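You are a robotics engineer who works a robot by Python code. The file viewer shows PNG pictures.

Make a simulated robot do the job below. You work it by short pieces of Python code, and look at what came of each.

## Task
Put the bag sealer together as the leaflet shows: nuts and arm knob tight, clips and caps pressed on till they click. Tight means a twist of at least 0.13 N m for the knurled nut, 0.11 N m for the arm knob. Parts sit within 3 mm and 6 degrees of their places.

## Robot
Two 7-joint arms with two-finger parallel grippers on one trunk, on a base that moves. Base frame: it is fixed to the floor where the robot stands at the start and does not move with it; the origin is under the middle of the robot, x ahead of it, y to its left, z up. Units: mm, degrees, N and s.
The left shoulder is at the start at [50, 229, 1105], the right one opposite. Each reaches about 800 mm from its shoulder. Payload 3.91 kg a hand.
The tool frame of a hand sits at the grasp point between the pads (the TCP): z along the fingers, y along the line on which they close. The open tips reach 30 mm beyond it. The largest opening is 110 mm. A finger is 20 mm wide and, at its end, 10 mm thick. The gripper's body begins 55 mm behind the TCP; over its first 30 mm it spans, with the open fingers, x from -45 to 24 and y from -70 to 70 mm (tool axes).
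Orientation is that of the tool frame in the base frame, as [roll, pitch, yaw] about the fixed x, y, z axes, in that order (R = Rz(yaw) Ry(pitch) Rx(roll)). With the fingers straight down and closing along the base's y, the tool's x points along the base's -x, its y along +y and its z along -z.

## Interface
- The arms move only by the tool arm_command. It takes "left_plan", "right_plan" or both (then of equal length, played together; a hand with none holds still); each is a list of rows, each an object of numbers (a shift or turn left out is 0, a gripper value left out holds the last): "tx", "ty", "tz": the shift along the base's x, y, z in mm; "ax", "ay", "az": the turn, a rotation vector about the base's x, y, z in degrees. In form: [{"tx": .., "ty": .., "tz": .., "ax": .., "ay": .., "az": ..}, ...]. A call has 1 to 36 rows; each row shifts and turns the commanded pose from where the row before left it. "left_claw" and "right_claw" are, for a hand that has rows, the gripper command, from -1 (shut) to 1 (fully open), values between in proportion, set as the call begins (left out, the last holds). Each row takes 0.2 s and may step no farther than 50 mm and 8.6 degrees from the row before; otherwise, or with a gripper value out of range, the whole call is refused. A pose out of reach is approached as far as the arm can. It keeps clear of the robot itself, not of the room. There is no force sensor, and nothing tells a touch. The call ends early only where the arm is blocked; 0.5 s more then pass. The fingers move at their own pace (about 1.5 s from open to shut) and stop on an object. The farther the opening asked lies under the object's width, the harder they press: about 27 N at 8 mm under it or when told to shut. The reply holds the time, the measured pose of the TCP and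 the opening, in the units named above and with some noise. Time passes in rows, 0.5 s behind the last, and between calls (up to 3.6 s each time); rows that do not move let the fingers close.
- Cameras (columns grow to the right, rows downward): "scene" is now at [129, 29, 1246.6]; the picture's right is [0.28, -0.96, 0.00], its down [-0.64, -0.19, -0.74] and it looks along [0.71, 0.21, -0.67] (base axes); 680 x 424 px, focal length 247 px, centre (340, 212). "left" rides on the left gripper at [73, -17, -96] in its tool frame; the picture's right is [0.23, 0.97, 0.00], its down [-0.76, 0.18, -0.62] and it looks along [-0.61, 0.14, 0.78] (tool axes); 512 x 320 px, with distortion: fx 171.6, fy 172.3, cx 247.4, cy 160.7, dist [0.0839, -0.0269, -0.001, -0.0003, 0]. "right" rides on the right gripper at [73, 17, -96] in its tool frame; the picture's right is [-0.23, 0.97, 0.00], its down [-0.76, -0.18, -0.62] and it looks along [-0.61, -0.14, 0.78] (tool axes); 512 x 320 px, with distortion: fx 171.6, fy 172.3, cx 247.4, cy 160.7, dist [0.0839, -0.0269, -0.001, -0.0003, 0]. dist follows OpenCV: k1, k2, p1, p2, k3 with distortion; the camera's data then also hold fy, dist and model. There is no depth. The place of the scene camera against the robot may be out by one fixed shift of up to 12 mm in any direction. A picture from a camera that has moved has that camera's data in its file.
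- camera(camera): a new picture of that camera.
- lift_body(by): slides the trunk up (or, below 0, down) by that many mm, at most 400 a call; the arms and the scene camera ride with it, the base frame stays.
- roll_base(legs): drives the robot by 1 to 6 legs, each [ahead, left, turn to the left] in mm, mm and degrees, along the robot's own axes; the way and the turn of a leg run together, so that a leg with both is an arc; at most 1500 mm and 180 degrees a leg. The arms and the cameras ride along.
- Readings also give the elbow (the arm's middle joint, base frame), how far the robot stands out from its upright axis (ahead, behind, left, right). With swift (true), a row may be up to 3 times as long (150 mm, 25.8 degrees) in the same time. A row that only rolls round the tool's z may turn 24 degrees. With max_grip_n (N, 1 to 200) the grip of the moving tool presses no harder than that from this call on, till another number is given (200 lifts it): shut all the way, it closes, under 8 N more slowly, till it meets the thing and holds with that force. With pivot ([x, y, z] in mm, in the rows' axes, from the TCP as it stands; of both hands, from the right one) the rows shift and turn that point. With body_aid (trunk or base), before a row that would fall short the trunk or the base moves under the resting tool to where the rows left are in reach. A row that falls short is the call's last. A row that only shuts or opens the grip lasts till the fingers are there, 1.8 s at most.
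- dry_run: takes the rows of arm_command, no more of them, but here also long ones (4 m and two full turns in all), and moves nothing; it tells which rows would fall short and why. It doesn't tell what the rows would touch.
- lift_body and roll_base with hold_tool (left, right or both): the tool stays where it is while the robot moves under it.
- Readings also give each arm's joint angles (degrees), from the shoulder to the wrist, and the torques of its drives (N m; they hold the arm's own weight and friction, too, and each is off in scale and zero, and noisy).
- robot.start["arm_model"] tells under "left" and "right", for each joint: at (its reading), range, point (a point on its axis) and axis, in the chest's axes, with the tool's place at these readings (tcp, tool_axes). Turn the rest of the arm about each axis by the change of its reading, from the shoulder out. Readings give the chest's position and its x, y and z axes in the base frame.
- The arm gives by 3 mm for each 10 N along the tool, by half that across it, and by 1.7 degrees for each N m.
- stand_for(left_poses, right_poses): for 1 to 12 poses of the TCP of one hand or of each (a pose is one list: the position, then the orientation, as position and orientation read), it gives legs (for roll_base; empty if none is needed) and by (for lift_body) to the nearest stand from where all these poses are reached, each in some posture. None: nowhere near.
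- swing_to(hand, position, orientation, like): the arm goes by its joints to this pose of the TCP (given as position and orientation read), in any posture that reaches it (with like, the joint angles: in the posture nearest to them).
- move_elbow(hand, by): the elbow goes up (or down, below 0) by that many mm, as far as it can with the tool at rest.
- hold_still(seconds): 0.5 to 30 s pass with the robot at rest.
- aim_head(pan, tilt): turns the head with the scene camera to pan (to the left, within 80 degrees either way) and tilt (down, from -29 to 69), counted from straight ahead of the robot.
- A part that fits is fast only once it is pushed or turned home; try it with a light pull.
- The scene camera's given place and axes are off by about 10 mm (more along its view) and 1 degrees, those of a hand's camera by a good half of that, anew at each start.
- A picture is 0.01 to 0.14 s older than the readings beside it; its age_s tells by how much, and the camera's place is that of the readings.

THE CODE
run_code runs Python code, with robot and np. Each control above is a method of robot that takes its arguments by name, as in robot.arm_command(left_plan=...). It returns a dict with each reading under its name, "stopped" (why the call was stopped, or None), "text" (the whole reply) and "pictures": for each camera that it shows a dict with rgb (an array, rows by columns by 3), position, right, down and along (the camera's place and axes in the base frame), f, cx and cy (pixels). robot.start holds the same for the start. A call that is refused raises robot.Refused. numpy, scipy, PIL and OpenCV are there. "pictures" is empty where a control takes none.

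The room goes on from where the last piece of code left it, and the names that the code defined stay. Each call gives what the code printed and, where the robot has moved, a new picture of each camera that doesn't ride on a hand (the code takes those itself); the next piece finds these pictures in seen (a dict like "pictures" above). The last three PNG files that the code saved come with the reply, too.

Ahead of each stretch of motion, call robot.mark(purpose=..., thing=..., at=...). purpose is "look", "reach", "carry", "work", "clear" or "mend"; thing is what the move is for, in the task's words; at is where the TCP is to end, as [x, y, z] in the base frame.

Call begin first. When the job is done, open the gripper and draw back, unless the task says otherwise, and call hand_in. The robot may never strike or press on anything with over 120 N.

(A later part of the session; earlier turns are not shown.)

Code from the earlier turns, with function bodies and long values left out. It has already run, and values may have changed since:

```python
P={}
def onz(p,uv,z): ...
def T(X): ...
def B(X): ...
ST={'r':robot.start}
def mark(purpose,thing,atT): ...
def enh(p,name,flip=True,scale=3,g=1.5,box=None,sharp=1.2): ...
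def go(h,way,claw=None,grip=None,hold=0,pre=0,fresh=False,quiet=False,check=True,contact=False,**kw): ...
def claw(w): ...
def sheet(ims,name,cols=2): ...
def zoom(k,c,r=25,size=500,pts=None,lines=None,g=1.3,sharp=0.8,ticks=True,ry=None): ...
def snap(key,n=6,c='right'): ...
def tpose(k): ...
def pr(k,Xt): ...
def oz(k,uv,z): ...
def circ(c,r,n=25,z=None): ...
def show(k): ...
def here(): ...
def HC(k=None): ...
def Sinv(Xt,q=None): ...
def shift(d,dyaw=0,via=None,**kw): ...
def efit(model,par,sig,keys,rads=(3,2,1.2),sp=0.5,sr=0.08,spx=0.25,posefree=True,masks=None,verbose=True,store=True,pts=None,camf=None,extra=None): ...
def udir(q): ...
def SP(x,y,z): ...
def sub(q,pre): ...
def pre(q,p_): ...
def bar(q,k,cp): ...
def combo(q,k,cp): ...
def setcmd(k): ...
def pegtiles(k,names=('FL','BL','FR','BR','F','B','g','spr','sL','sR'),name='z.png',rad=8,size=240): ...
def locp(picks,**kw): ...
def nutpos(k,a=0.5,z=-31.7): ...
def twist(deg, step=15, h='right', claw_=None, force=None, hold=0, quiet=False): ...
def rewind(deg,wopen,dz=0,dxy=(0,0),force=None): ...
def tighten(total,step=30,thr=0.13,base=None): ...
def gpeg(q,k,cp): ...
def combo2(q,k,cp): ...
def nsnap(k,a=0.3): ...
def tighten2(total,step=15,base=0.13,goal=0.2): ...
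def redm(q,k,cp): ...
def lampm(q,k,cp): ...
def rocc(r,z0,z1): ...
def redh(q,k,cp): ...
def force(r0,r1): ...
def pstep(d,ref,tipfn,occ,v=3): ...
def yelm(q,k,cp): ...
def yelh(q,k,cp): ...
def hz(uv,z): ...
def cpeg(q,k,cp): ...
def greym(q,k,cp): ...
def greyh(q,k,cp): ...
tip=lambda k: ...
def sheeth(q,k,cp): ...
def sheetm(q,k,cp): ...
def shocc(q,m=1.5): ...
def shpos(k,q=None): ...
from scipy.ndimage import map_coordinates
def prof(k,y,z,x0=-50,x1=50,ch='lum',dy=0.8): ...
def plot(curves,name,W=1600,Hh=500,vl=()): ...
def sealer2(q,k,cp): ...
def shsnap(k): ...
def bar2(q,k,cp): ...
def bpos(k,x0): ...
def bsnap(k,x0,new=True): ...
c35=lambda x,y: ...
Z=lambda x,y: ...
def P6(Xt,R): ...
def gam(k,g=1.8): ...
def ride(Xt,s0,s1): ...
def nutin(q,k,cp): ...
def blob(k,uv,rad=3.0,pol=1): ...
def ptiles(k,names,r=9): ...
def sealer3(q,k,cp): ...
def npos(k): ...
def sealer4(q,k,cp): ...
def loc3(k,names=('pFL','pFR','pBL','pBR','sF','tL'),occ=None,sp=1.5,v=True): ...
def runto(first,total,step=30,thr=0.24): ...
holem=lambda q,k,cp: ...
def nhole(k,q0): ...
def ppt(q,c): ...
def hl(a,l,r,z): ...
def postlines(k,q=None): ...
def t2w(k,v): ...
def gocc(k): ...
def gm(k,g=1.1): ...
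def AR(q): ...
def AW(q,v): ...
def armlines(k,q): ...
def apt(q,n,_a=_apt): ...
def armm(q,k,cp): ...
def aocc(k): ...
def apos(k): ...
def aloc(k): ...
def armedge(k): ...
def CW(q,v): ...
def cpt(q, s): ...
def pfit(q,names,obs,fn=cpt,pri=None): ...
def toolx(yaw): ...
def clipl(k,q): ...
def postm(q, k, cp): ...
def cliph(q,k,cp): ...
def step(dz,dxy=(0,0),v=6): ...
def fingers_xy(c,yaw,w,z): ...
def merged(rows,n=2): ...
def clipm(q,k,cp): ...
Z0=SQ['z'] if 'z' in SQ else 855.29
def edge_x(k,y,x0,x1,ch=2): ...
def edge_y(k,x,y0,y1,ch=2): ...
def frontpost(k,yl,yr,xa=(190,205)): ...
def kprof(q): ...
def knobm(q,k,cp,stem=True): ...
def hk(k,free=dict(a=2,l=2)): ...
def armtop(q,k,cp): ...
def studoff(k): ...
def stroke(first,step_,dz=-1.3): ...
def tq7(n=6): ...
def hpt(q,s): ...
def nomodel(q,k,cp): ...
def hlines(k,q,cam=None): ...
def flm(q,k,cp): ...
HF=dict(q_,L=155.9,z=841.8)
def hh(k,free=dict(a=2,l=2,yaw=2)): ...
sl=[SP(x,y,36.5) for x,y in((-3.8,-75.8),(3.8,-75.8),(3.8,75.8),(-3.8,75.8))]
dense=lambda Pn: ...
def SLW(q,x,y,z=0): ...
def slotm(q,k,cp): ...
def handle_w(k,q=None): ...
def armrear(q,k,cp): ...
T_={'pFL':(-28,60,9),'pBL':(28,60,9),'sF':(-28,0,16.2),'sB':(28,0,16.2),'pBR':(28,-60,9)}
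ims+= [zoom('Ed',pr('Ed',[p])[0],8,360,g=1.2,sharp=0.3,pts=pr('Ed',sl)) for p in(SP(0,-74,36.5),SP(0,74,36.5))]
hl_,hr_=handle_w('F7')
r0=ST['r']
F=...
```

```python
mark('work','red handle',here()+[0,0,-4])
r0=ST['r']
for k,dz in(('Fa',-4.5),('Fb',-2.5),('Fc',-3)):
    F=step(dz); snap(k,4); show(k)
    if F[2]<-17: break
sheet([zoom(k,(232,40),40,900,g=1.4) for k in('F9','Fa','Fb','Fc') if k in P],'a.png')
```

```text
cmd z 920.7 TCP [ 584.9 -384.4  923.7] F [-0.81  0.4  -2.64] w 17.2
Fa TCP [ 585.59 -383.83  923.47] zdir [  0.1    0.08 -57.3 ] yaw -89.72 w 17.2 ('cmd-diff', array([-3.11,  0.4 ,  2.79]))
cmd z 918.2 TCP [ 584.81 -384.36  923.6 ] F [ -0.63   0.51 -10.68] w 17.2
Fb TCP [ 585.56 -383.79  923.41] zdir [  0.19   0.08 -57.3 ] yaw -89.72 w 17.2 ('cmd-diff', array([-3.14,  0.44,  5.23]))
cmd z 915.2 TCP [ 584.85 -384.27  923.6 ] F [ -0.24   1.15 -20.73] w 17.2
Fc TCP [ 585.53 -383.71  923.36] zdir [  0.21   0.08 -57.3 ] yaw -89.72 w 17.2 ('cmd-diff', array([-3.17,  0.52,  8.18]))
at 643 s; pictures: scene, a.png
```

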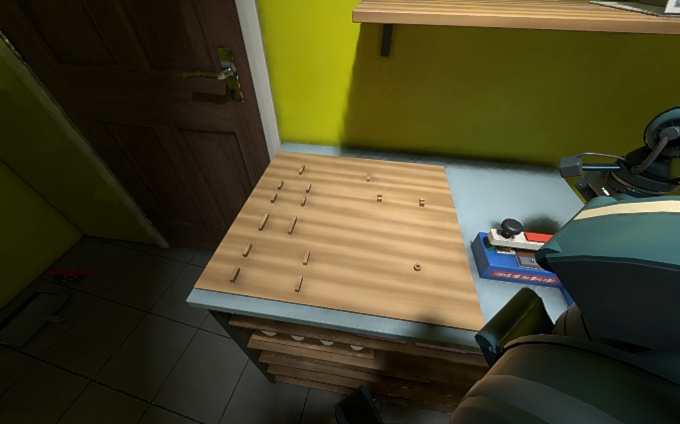

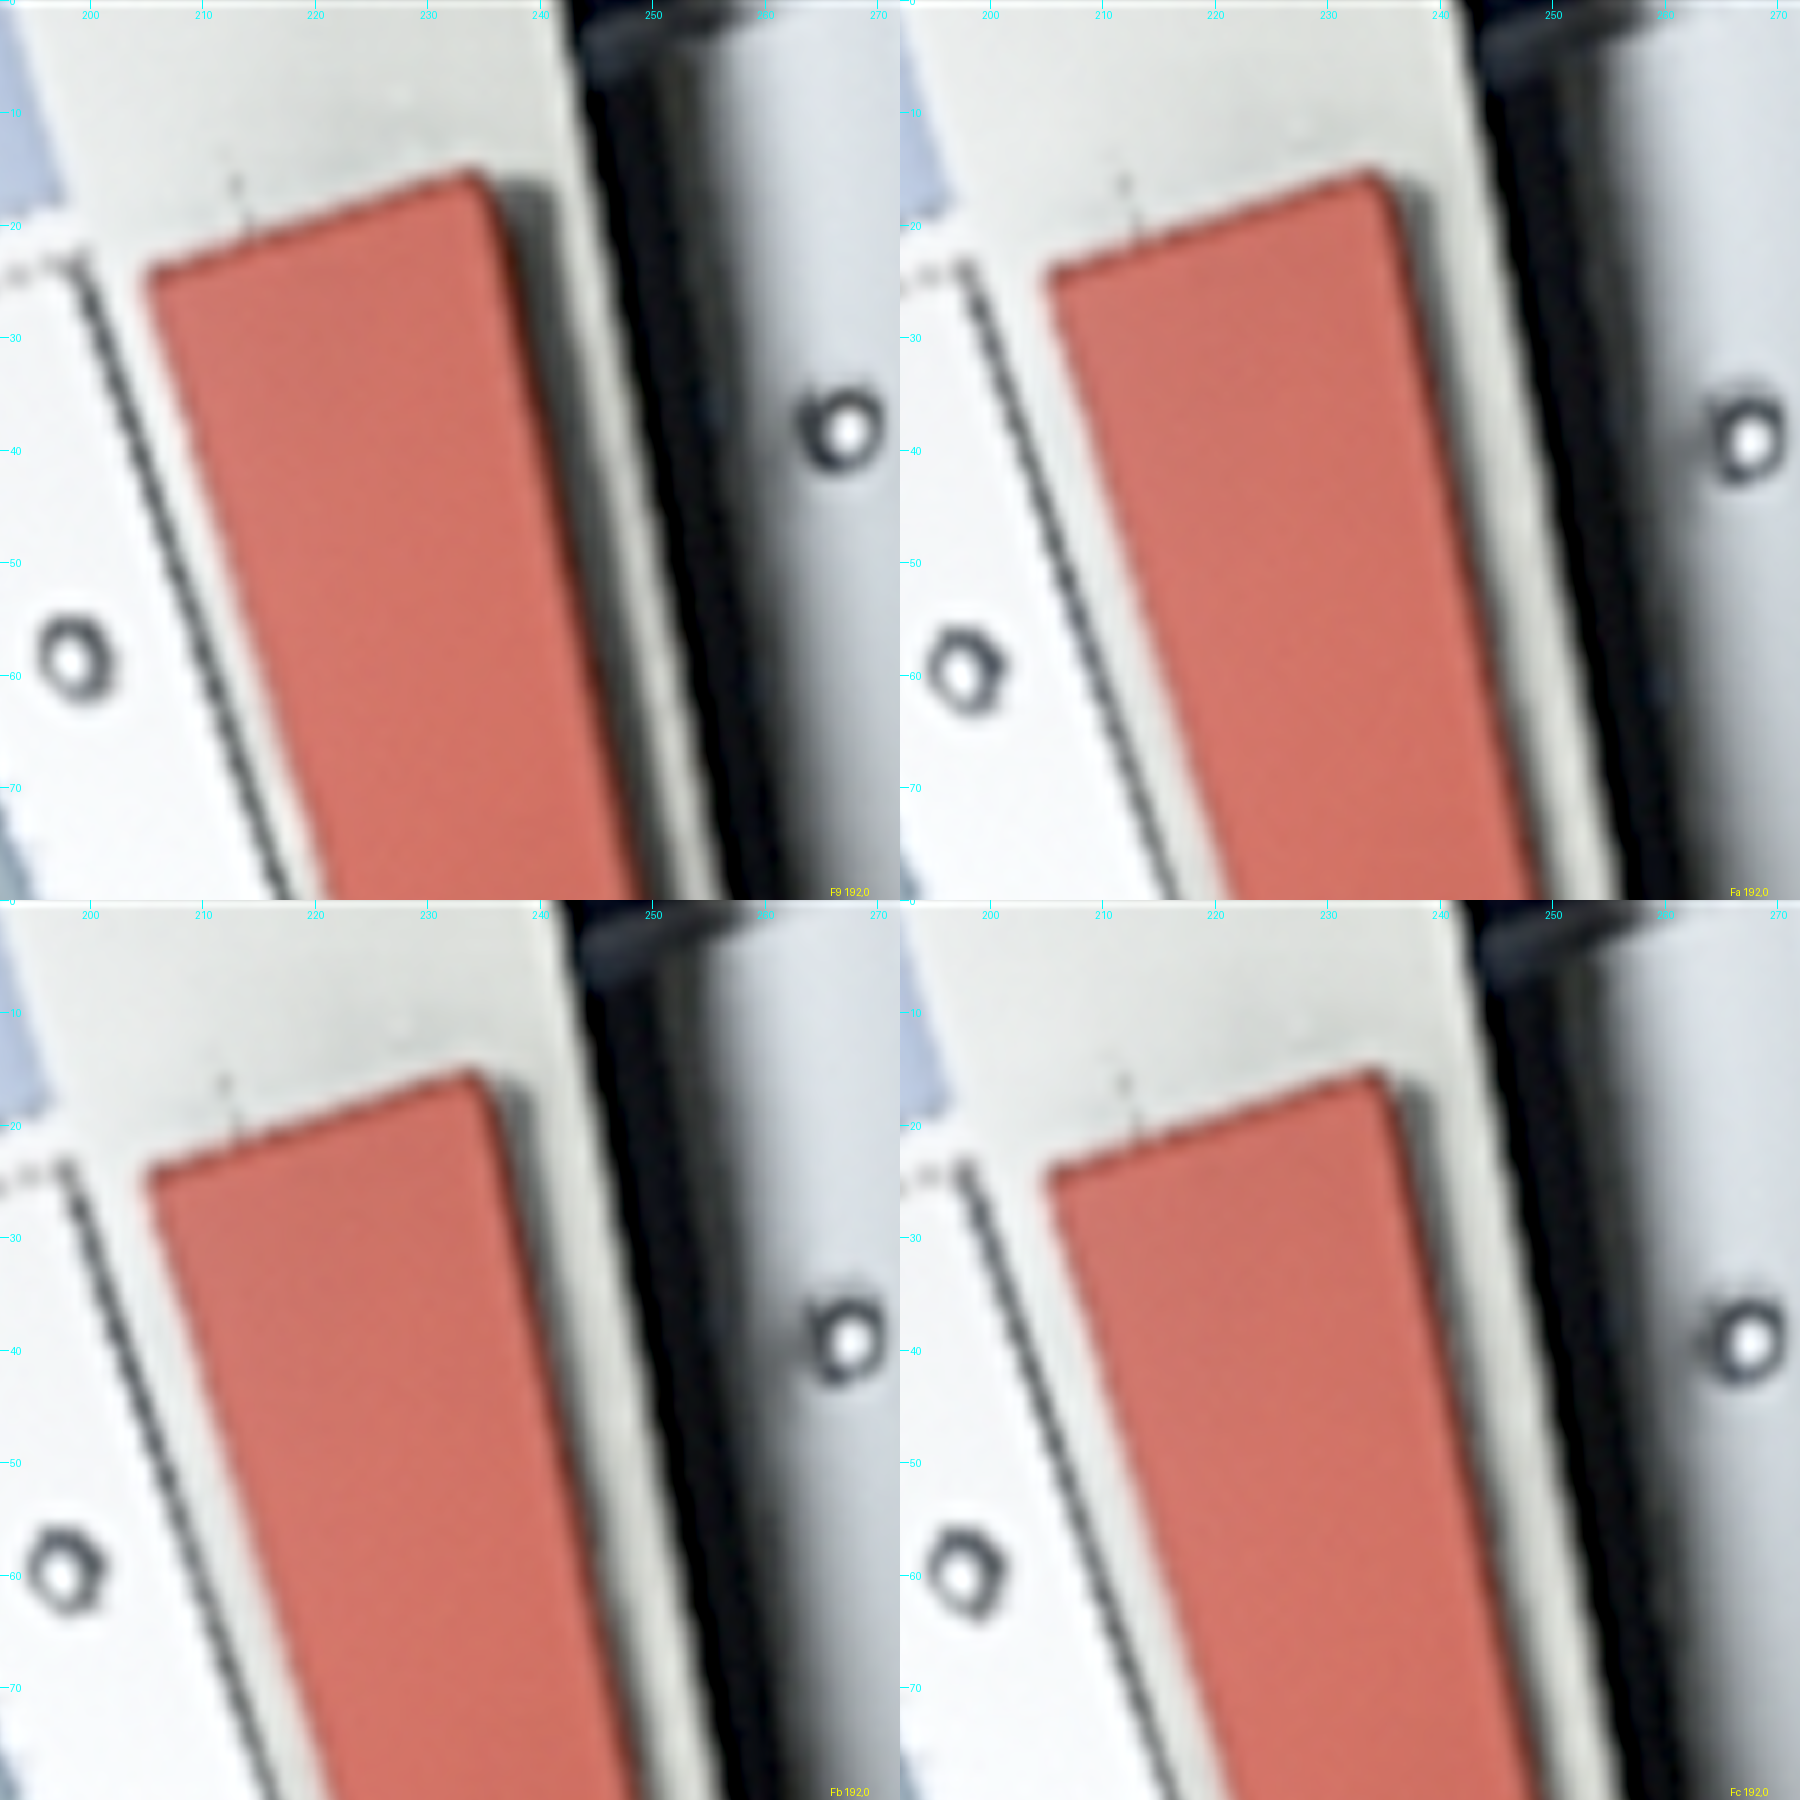

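```python
F=step(9.3,v=7); snap('Fd',6); show('Fd')
sheet([zoom(k,(232,40),40,900,g=1.4) for k in('Fc','Fd') if k in P],'a.png')
```

```text
cmd z 924.5 TCP [ 587.34 -382.5   926.9 ] F [-1.18 -0.08  1.76] w 17.2
Fd TCP [ 585.93 -383.02  926.39] zdir [  0.18   0.   -57.3 ] yaw -89.64 w 17.2 ('cmd-diff', array([-2.77,  1.21,  1.9 ]))
at 644 s; pictures: scene, a.png
```

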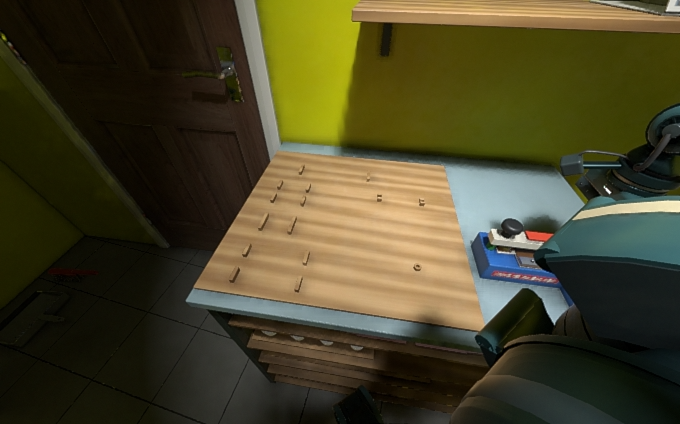

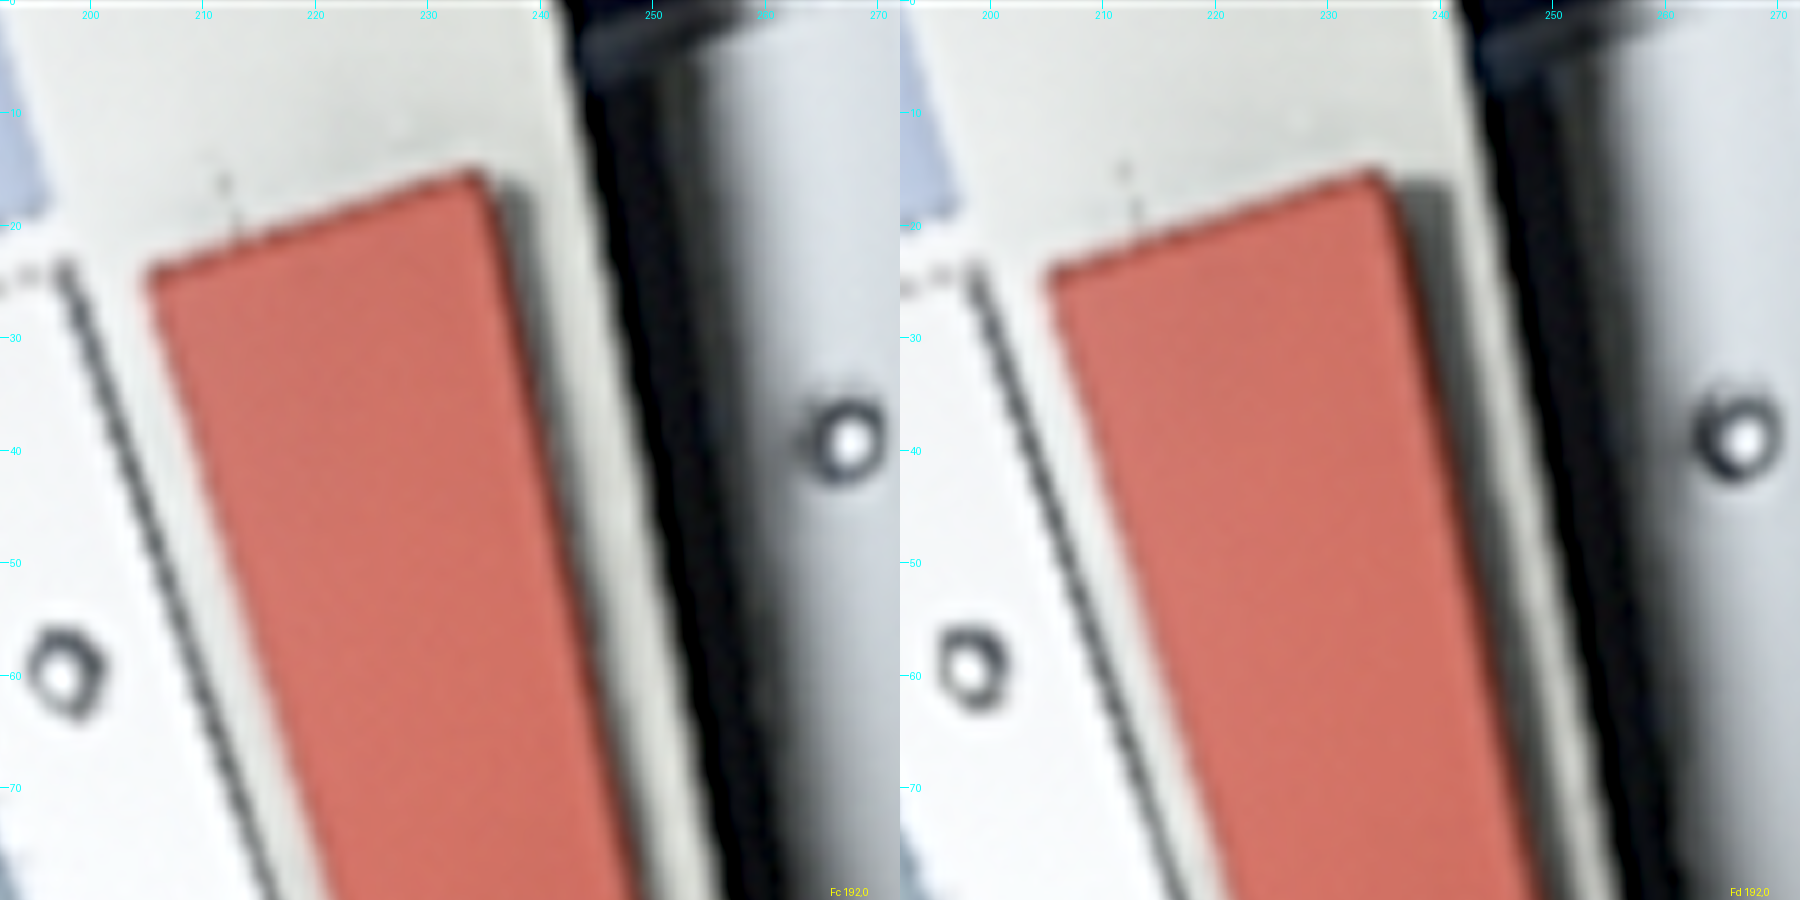

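```python
camH=HC()
def hray(uv,z): return T(onz(camH,uv,z))
def edge_sub(k,y,x0,x1,ch,sign):
    im=P[k]['rgb'][...,ch].astype(float)**2.2; xs=np.arange(x0,x1,0.05); pf=np.mean([map_coordinates(im,[np.full_like(xs,y+dy),xs+0.19*dy],order=3) for dy in range(-4,5)],0); g=np.gradient(pf)*sign; return xs[np.argmax(g)]
res={}
for k in('F9','Fa','Fb','Fc','Fd'):
    o=[]
    for y in(24,32,40,48,56):
        x0=237.5+0.19*(y-24)
        xs=edge_sub(k,y,x0+0.8,x0+6.5,1,1); xa=edge_sub(k,y,xs+1.2,x0+12,1,-1); xf=edge_sub(k,y,x0-4,x0+1.5,0,-1); o.append((y,xf,xs,xa))
    res[k]=np.array(o); print(k,'z %.2f'%T(tpose(k)[0])[2],'flange edge',res[k][:,1].mean().round(2),'shadow',res[k][:,2].mean().round(2),'arm edge',res[k][:,3].mean().round(2))
for h0 in(3,4,5,6,7):
    out=[]
    for k in res:
        h=h0+T(tpose(k)[0])[2]-923.4; xs=np.mean([hray((r[2],r[0]),-26.2-h)[1] for r in res[k]]); xf=np.mean([hray((r[1],r[0]),-26.2)[1] for r in res[k]]); out.append((xs-xf)/h)
    print(h0,np.round(out,3))
```

```text
F9 z 926.62 flange edge 239.16 shadow 245.66 arm edge 248.01
Fa z 923.47 flange edge 239.02 shadow 243.69 arm edge 247.7
Fb z 923.41 flange edge 239.01 shadow 243.66 arm edge 247.71
Fc z 923.36 flange edge 239.02 shadow 243.68 arm edge 247.71
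Fd z 926.39 flange edge 239.15 shadow 245.27 arm edge 247.59
3 [0.57 0.83 0.84 0.86 0.55]
4 [0.49 0.62 0.62 0.63 0.47]
5 [0.42 0.49 0.49 0.5  0.41]
6 [0.38 0.4  0.41 0.41 0.36]
7 [0.34 0.34 0.34 0.35 0.32]
at 644 s; pictures: none, as the robot has not moved
```

```python
r0=ST['r']
for k,dz in(('Fe',-2.6),('Ff',-10.4)):
    F=step(dz,v=4); snap(k,6); show(k)
for k in('Fc','Ff'):
    P[k]['fch']={'front':('g',0),'back':('r',0)}; P[k]['occ']=[]; hh(k,dict(a=2,l=2,yaw=2,z=2))
sheet([zoom(k,(232,40),40,900,g=1.4) for k in('Fc','Ff')]+[zoom(k,(248,135),40,900,g=1.6) for k in('Fc','Ff')],'a.png')
```

```text
cmd z 921.9 TCP [ 585.48 -383.55  924.  ] F [ 0.58  0.25 -2.08] w 17.2
Fe TCP [ 585.4  -383.74  923.46] zdir [  0.11  -0.09 -57.3 ] yaw -89.61 w 17.2 ('cmd-diff', array([-3.3 ,  0.49,  1.58]))
cmd z 911.5 TCP [ 585.38 -383.52  923.7 ] F [  3.03   0.24 -36.51] w 17.2
Ff TCP [ 584.81 -384.3   923.63] zdir [  0.37  -0.01 -57.3 ] yaw -89.60 w 17.2 ('cmd-diff', array([-3.89, -0.07, 12.14]))
a=-0.33(0.04) l=-0.54(0.07) z=-28.87(0.41) yaw=180.05(0.05)
  Fc 53 med 0.05 in 1.00 
a=-0.33(0.04) l=-0.53(0.07) z=-28.71(0.42) yaw=180.01(0.05)
  Ff 53 med 0.06 in 0.98
at 646 s; pictures: scene, a.png
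```

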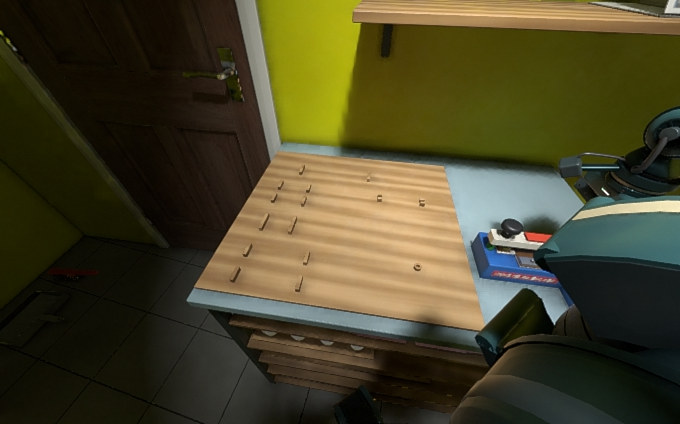

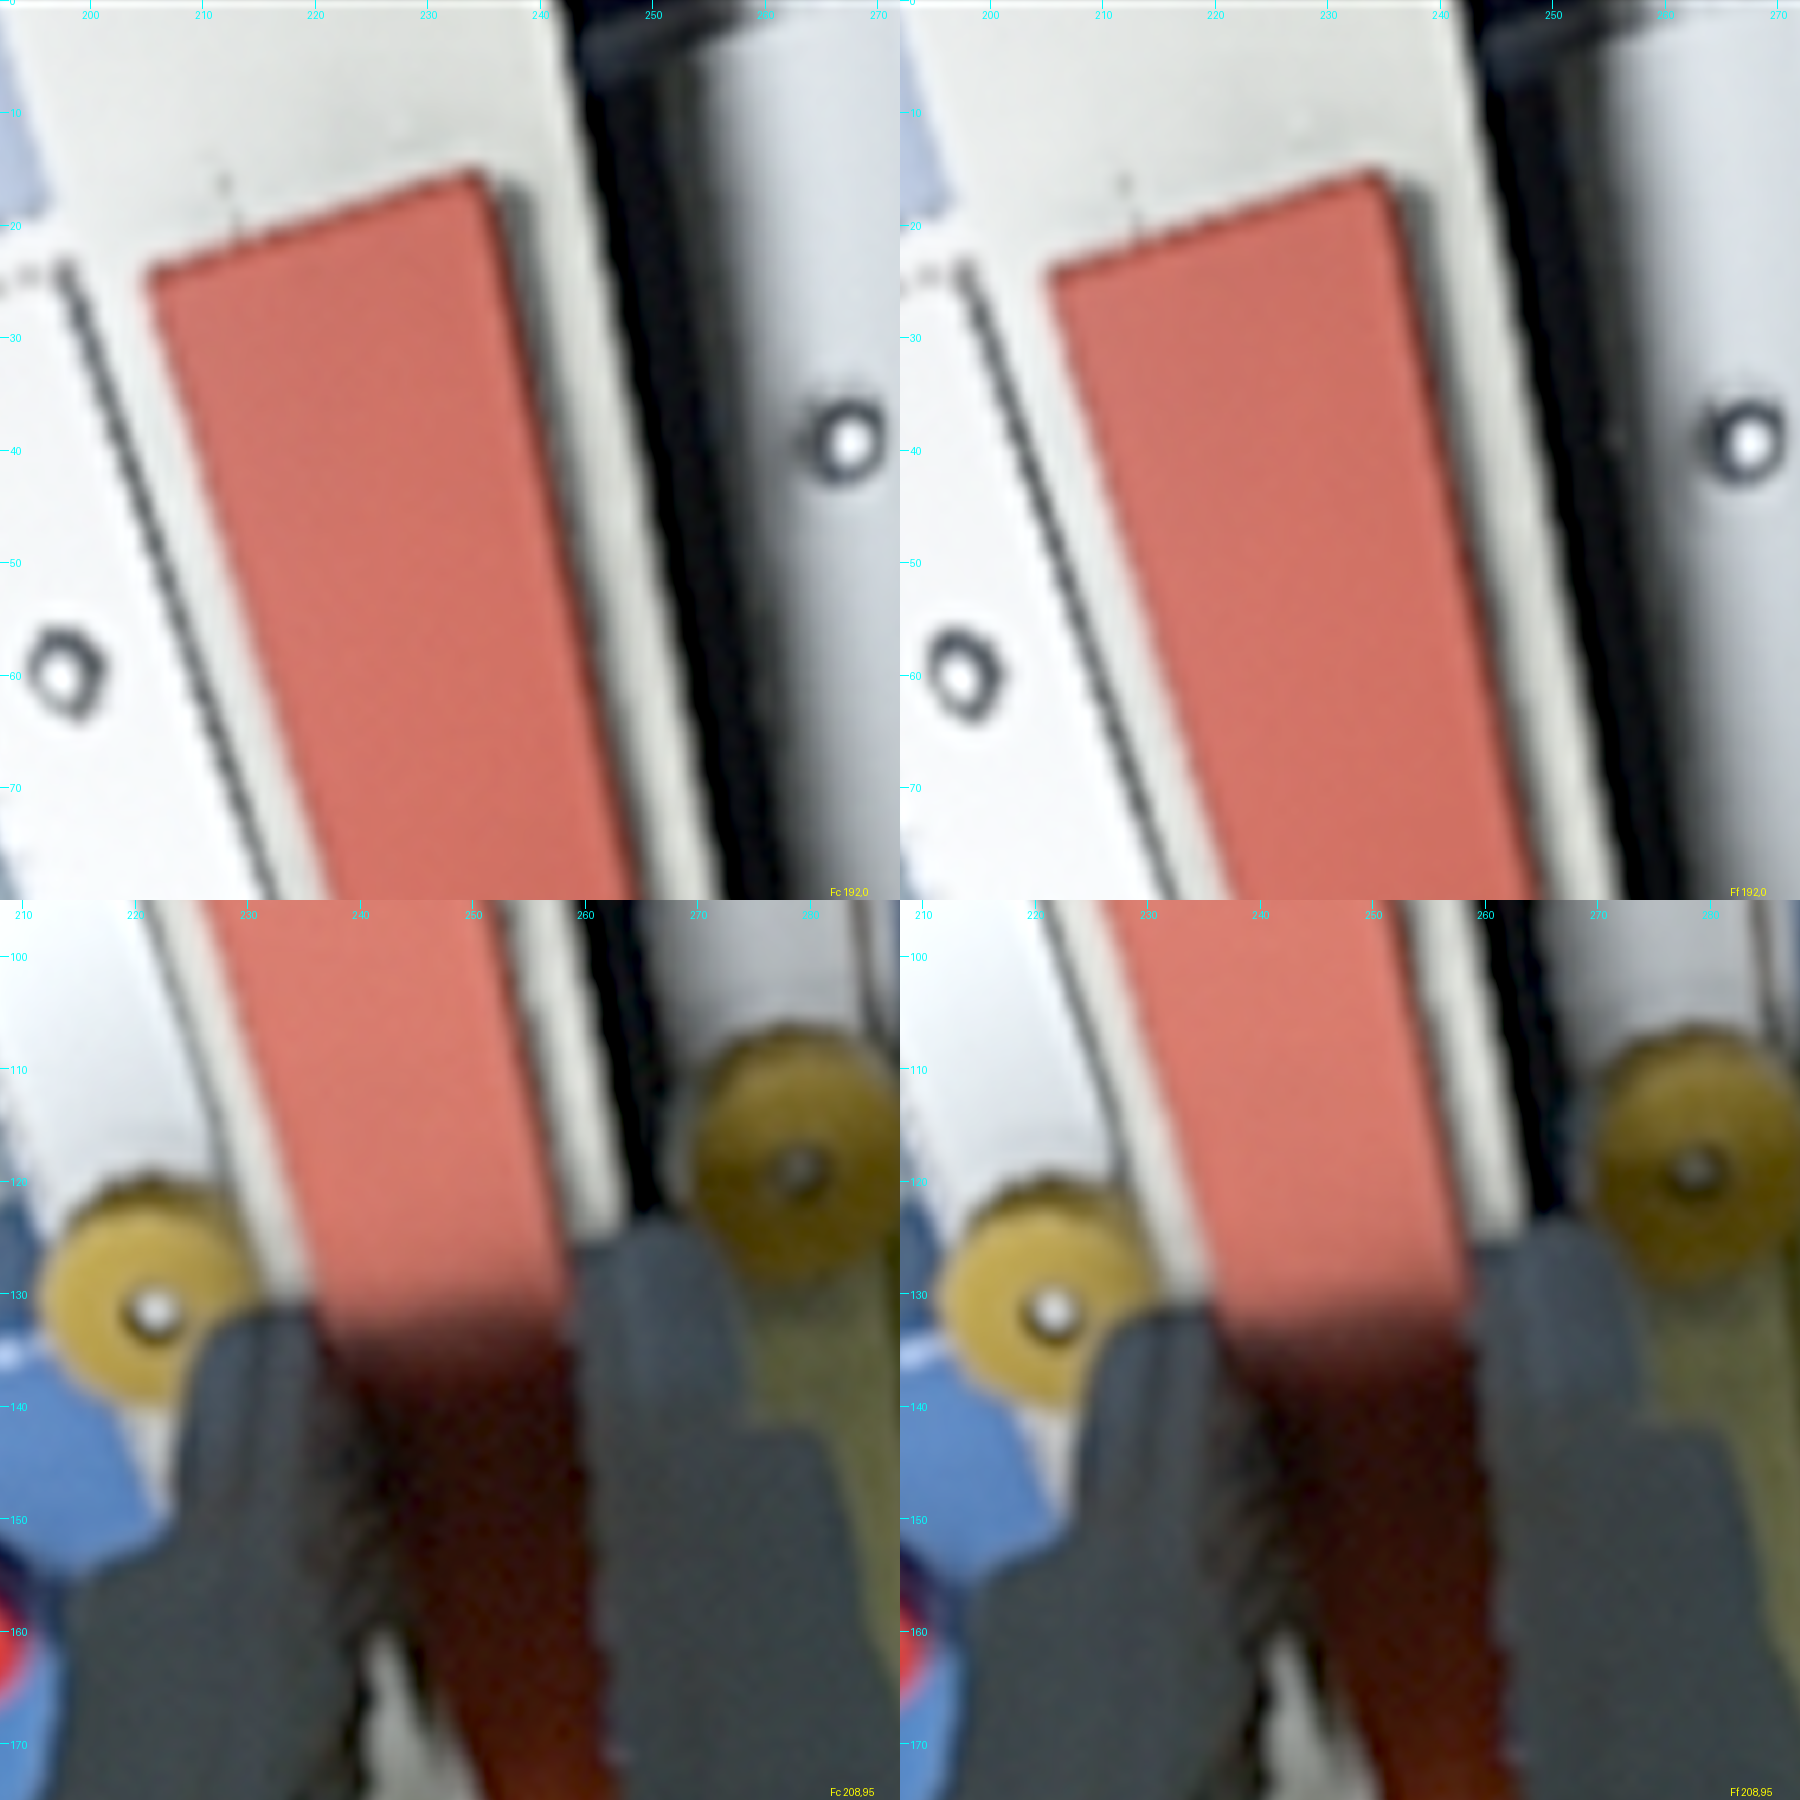

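```python
h=here()
mark('clear','red handle',[570,-385,1010])
shift([0,0,9],v=8,contact=True,quiet=True)
go('right',[(B(here()+[0,0,30]),None,18),(B([575,-385,1010]),None,30)],claw=claw(60),pre=2,blend=6,hold=1,contact=True)
snap('G1',8); show('G1'); enh(P['G1'],'a.png',False,3)
```

```text
rows 9 err T [-2.38  1.36  2.3 ] rot [ 0.1  -0.1  -0.54]
right T [ 572.62 -383.64 1012.3 ] zdir [ 0.  0. -1.] yaw -89.7 w 60.0 q [81.6, 140.0, -69.3, 118.8, -76.8, 100.0, -65.3]
t 649.5 base [112.11 -52.48] 44.0 chest z 1106.1 stopped None
G1 TCP [ 572.1  -384.69 1012.73] zdir [  0.17   0.1  -57.3 ] yaw -89.66 w 60.0 ('cmd-diff', array([-2.9 ,  0.31,  2.73]))
at 650 s; pictures: scene, a.png
```

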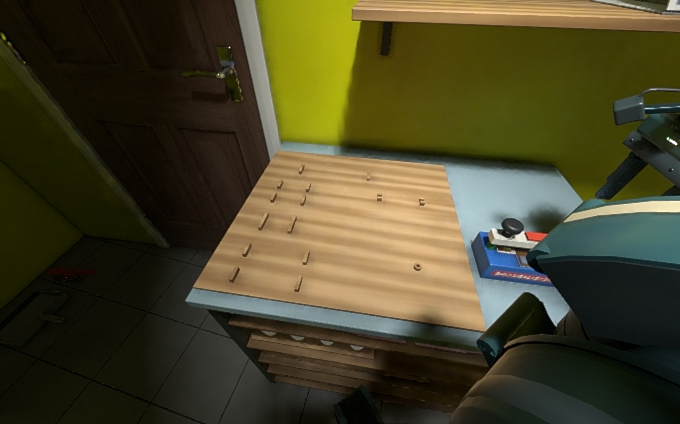

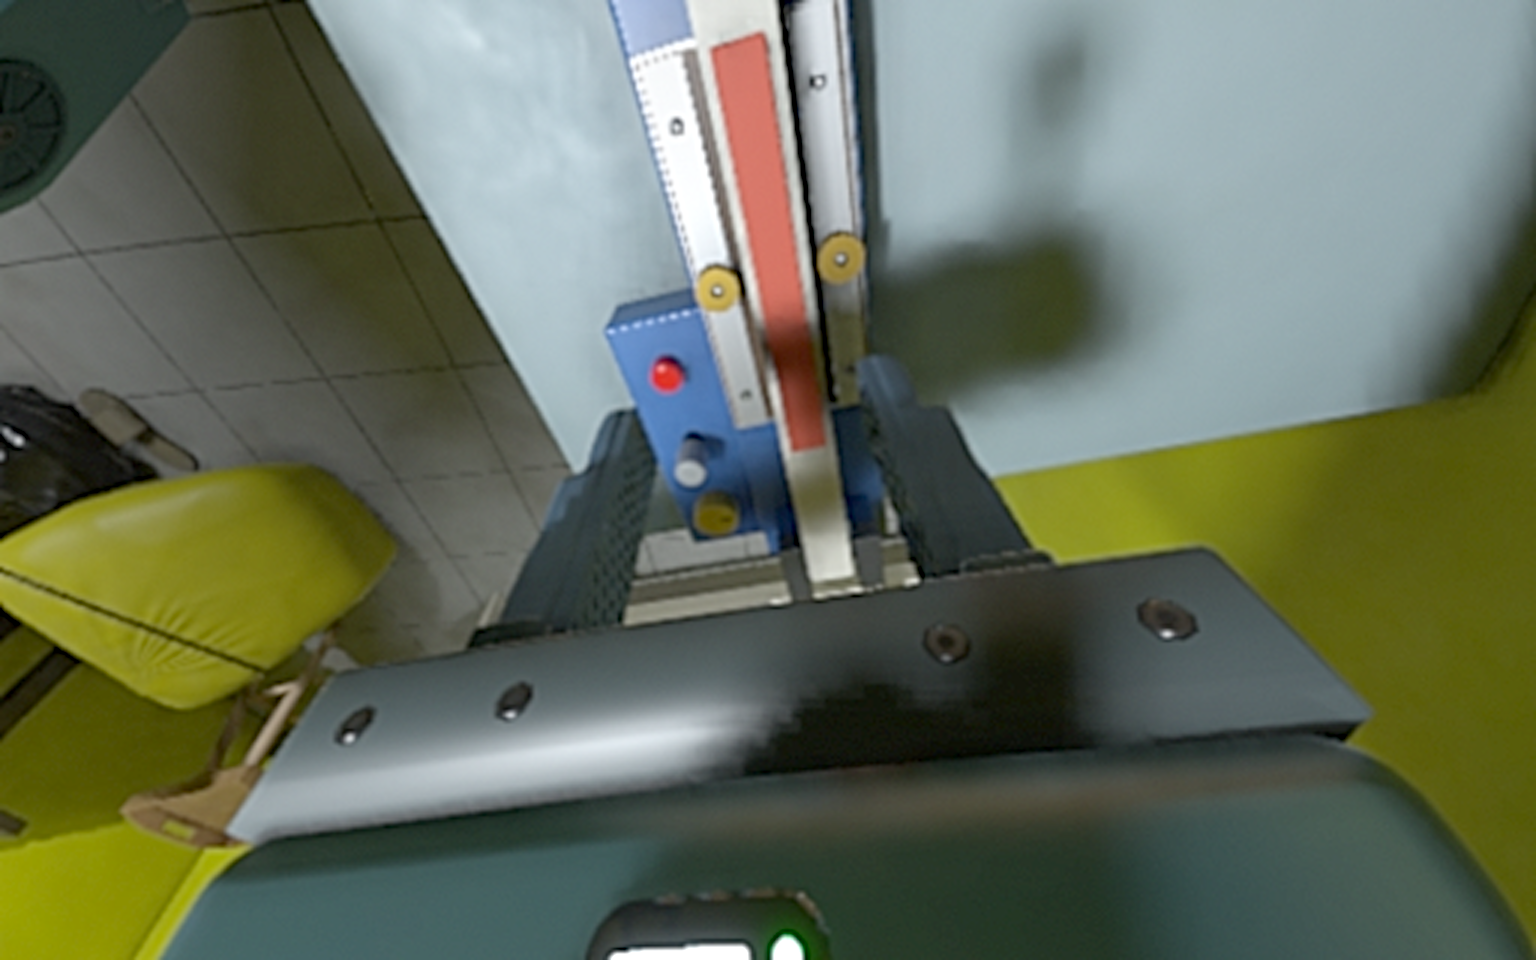

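```python
k='G1'; P[k]['occ']=[]
pts=[(k,(lambda q,n=n:[SP(*T_[n])]),blob(k,pr(k,[SP(*T_[n])])[0],2.5),0.2) for n in('sF','sB','pBL')]
for _,f,uv,_2 in pts: print(uv-pr(k,f(None))[0])
c=SP(0,0,41.5); P[k]['fch']={'front':('g',0),'back':('g',0)}
q=efit(flm,dict(HF,a=c[0]-0.5,l=c[1],z=c[2],yaw=90.6),dict(a=3,l=3,yaw=2),[k],posefree=False,rads=(2.5,1)); print('handle raw',Sinv([q['a'],q['l'],q['z']]),q['yaw']-90.61)
for n in('sF','sB'): print(n,Sinv(oz(k,blob(k,pr(k,[SP(*T_[n])])[0],2.5),Z0+16.2)))
sheet([zoom('Ec',pr('Ec',[SP(0,-132,8)])[0],35,800,g=2,lines=[pr('Ec',circ(SP(0,-132,0)[:2],6,z=Z0+z)) for z in(-2,)]),zoom('E1',pr('E1',[SP(0,124,10)])[0],35,800,g=1.6),zoom('C5',pr('C5',[SP(0,-132,8)])[0],35,800,g=2),zoom('G1',(275,175),30,800,g=1.8)],'a.png',2)
```

```text
[-0.3   0.32]
[-0.6   0.03]
[ 3.08 -0.91]
a=586.35(0.04) l=-383.50(0.06) yaw=90.29(0.05)
  G1 92 med 0.18 in 0.96 
handle raw [-0.37 -0.26 41.5 ] -0.31738249800669394
sF [-28.51  -0.31  16.2 ]
sB [27.23  0.15 16.2 ]
at 650 s; pictures: a.png
```

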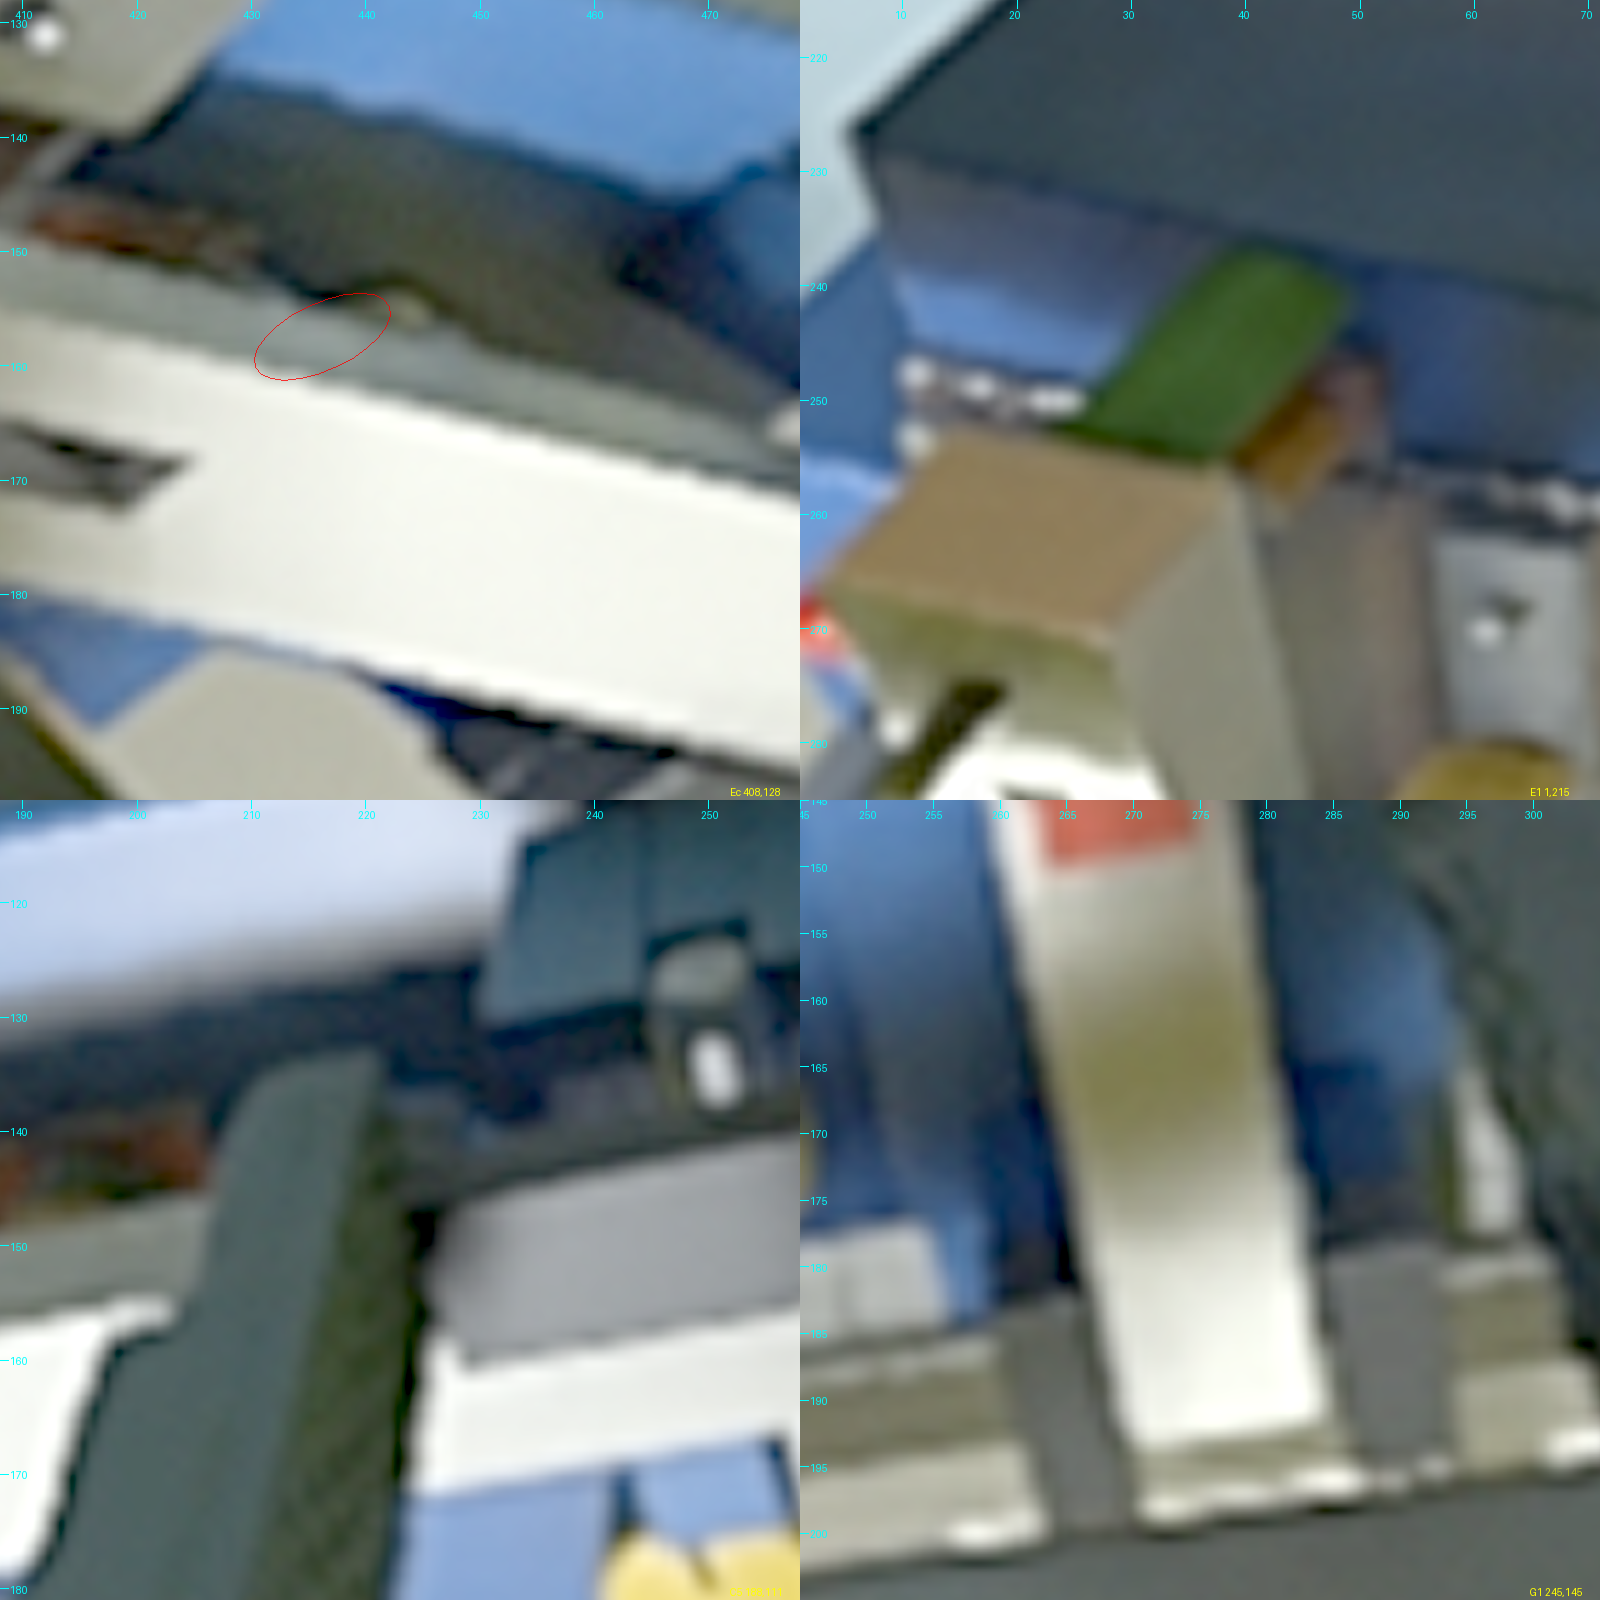

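```python
mark('clear','bag sealer',[565,-170,1010])
go('right',[(B([565,-170,1010]),None)],claw=1.0,hold=1)
snap('G2',8); show('G2'); enh(P['G2'],'a.png',False,3)
snap('sE',8,'scene'); zoom('sE',(515,250),60,1000,ry=45).save('b.png')
zoom('G2',pr('G2',[SP(0,0,20)])[0],70,1200,g=1.5).save('c.png')
```

```text
rows 9 err T [-3.21  1.93  3.4 ] rot [-0.    0.   -0.54]
right T [ 561.79 -168.07 1013.4 ] zdir [-0. -0. -1.] yaw -89.7 w 110.1 q [70.4, 107.1, -50.5, 134.5, -71.3, 100.4, -15.4]
t 651.5 base [112.07 -52.57] 44.0 chest z 1104.3 stopped None
G2 TCP [ 561.77 -169.   1012.79] zdir [  0.05   0.02 -57.3 ] yaw -89.66 w 110.1 ('cmd-diff', array([-3.23,  1.  ,  2.79]))
at 651 s; pictures: scene, a.png, b.png, c.png
```

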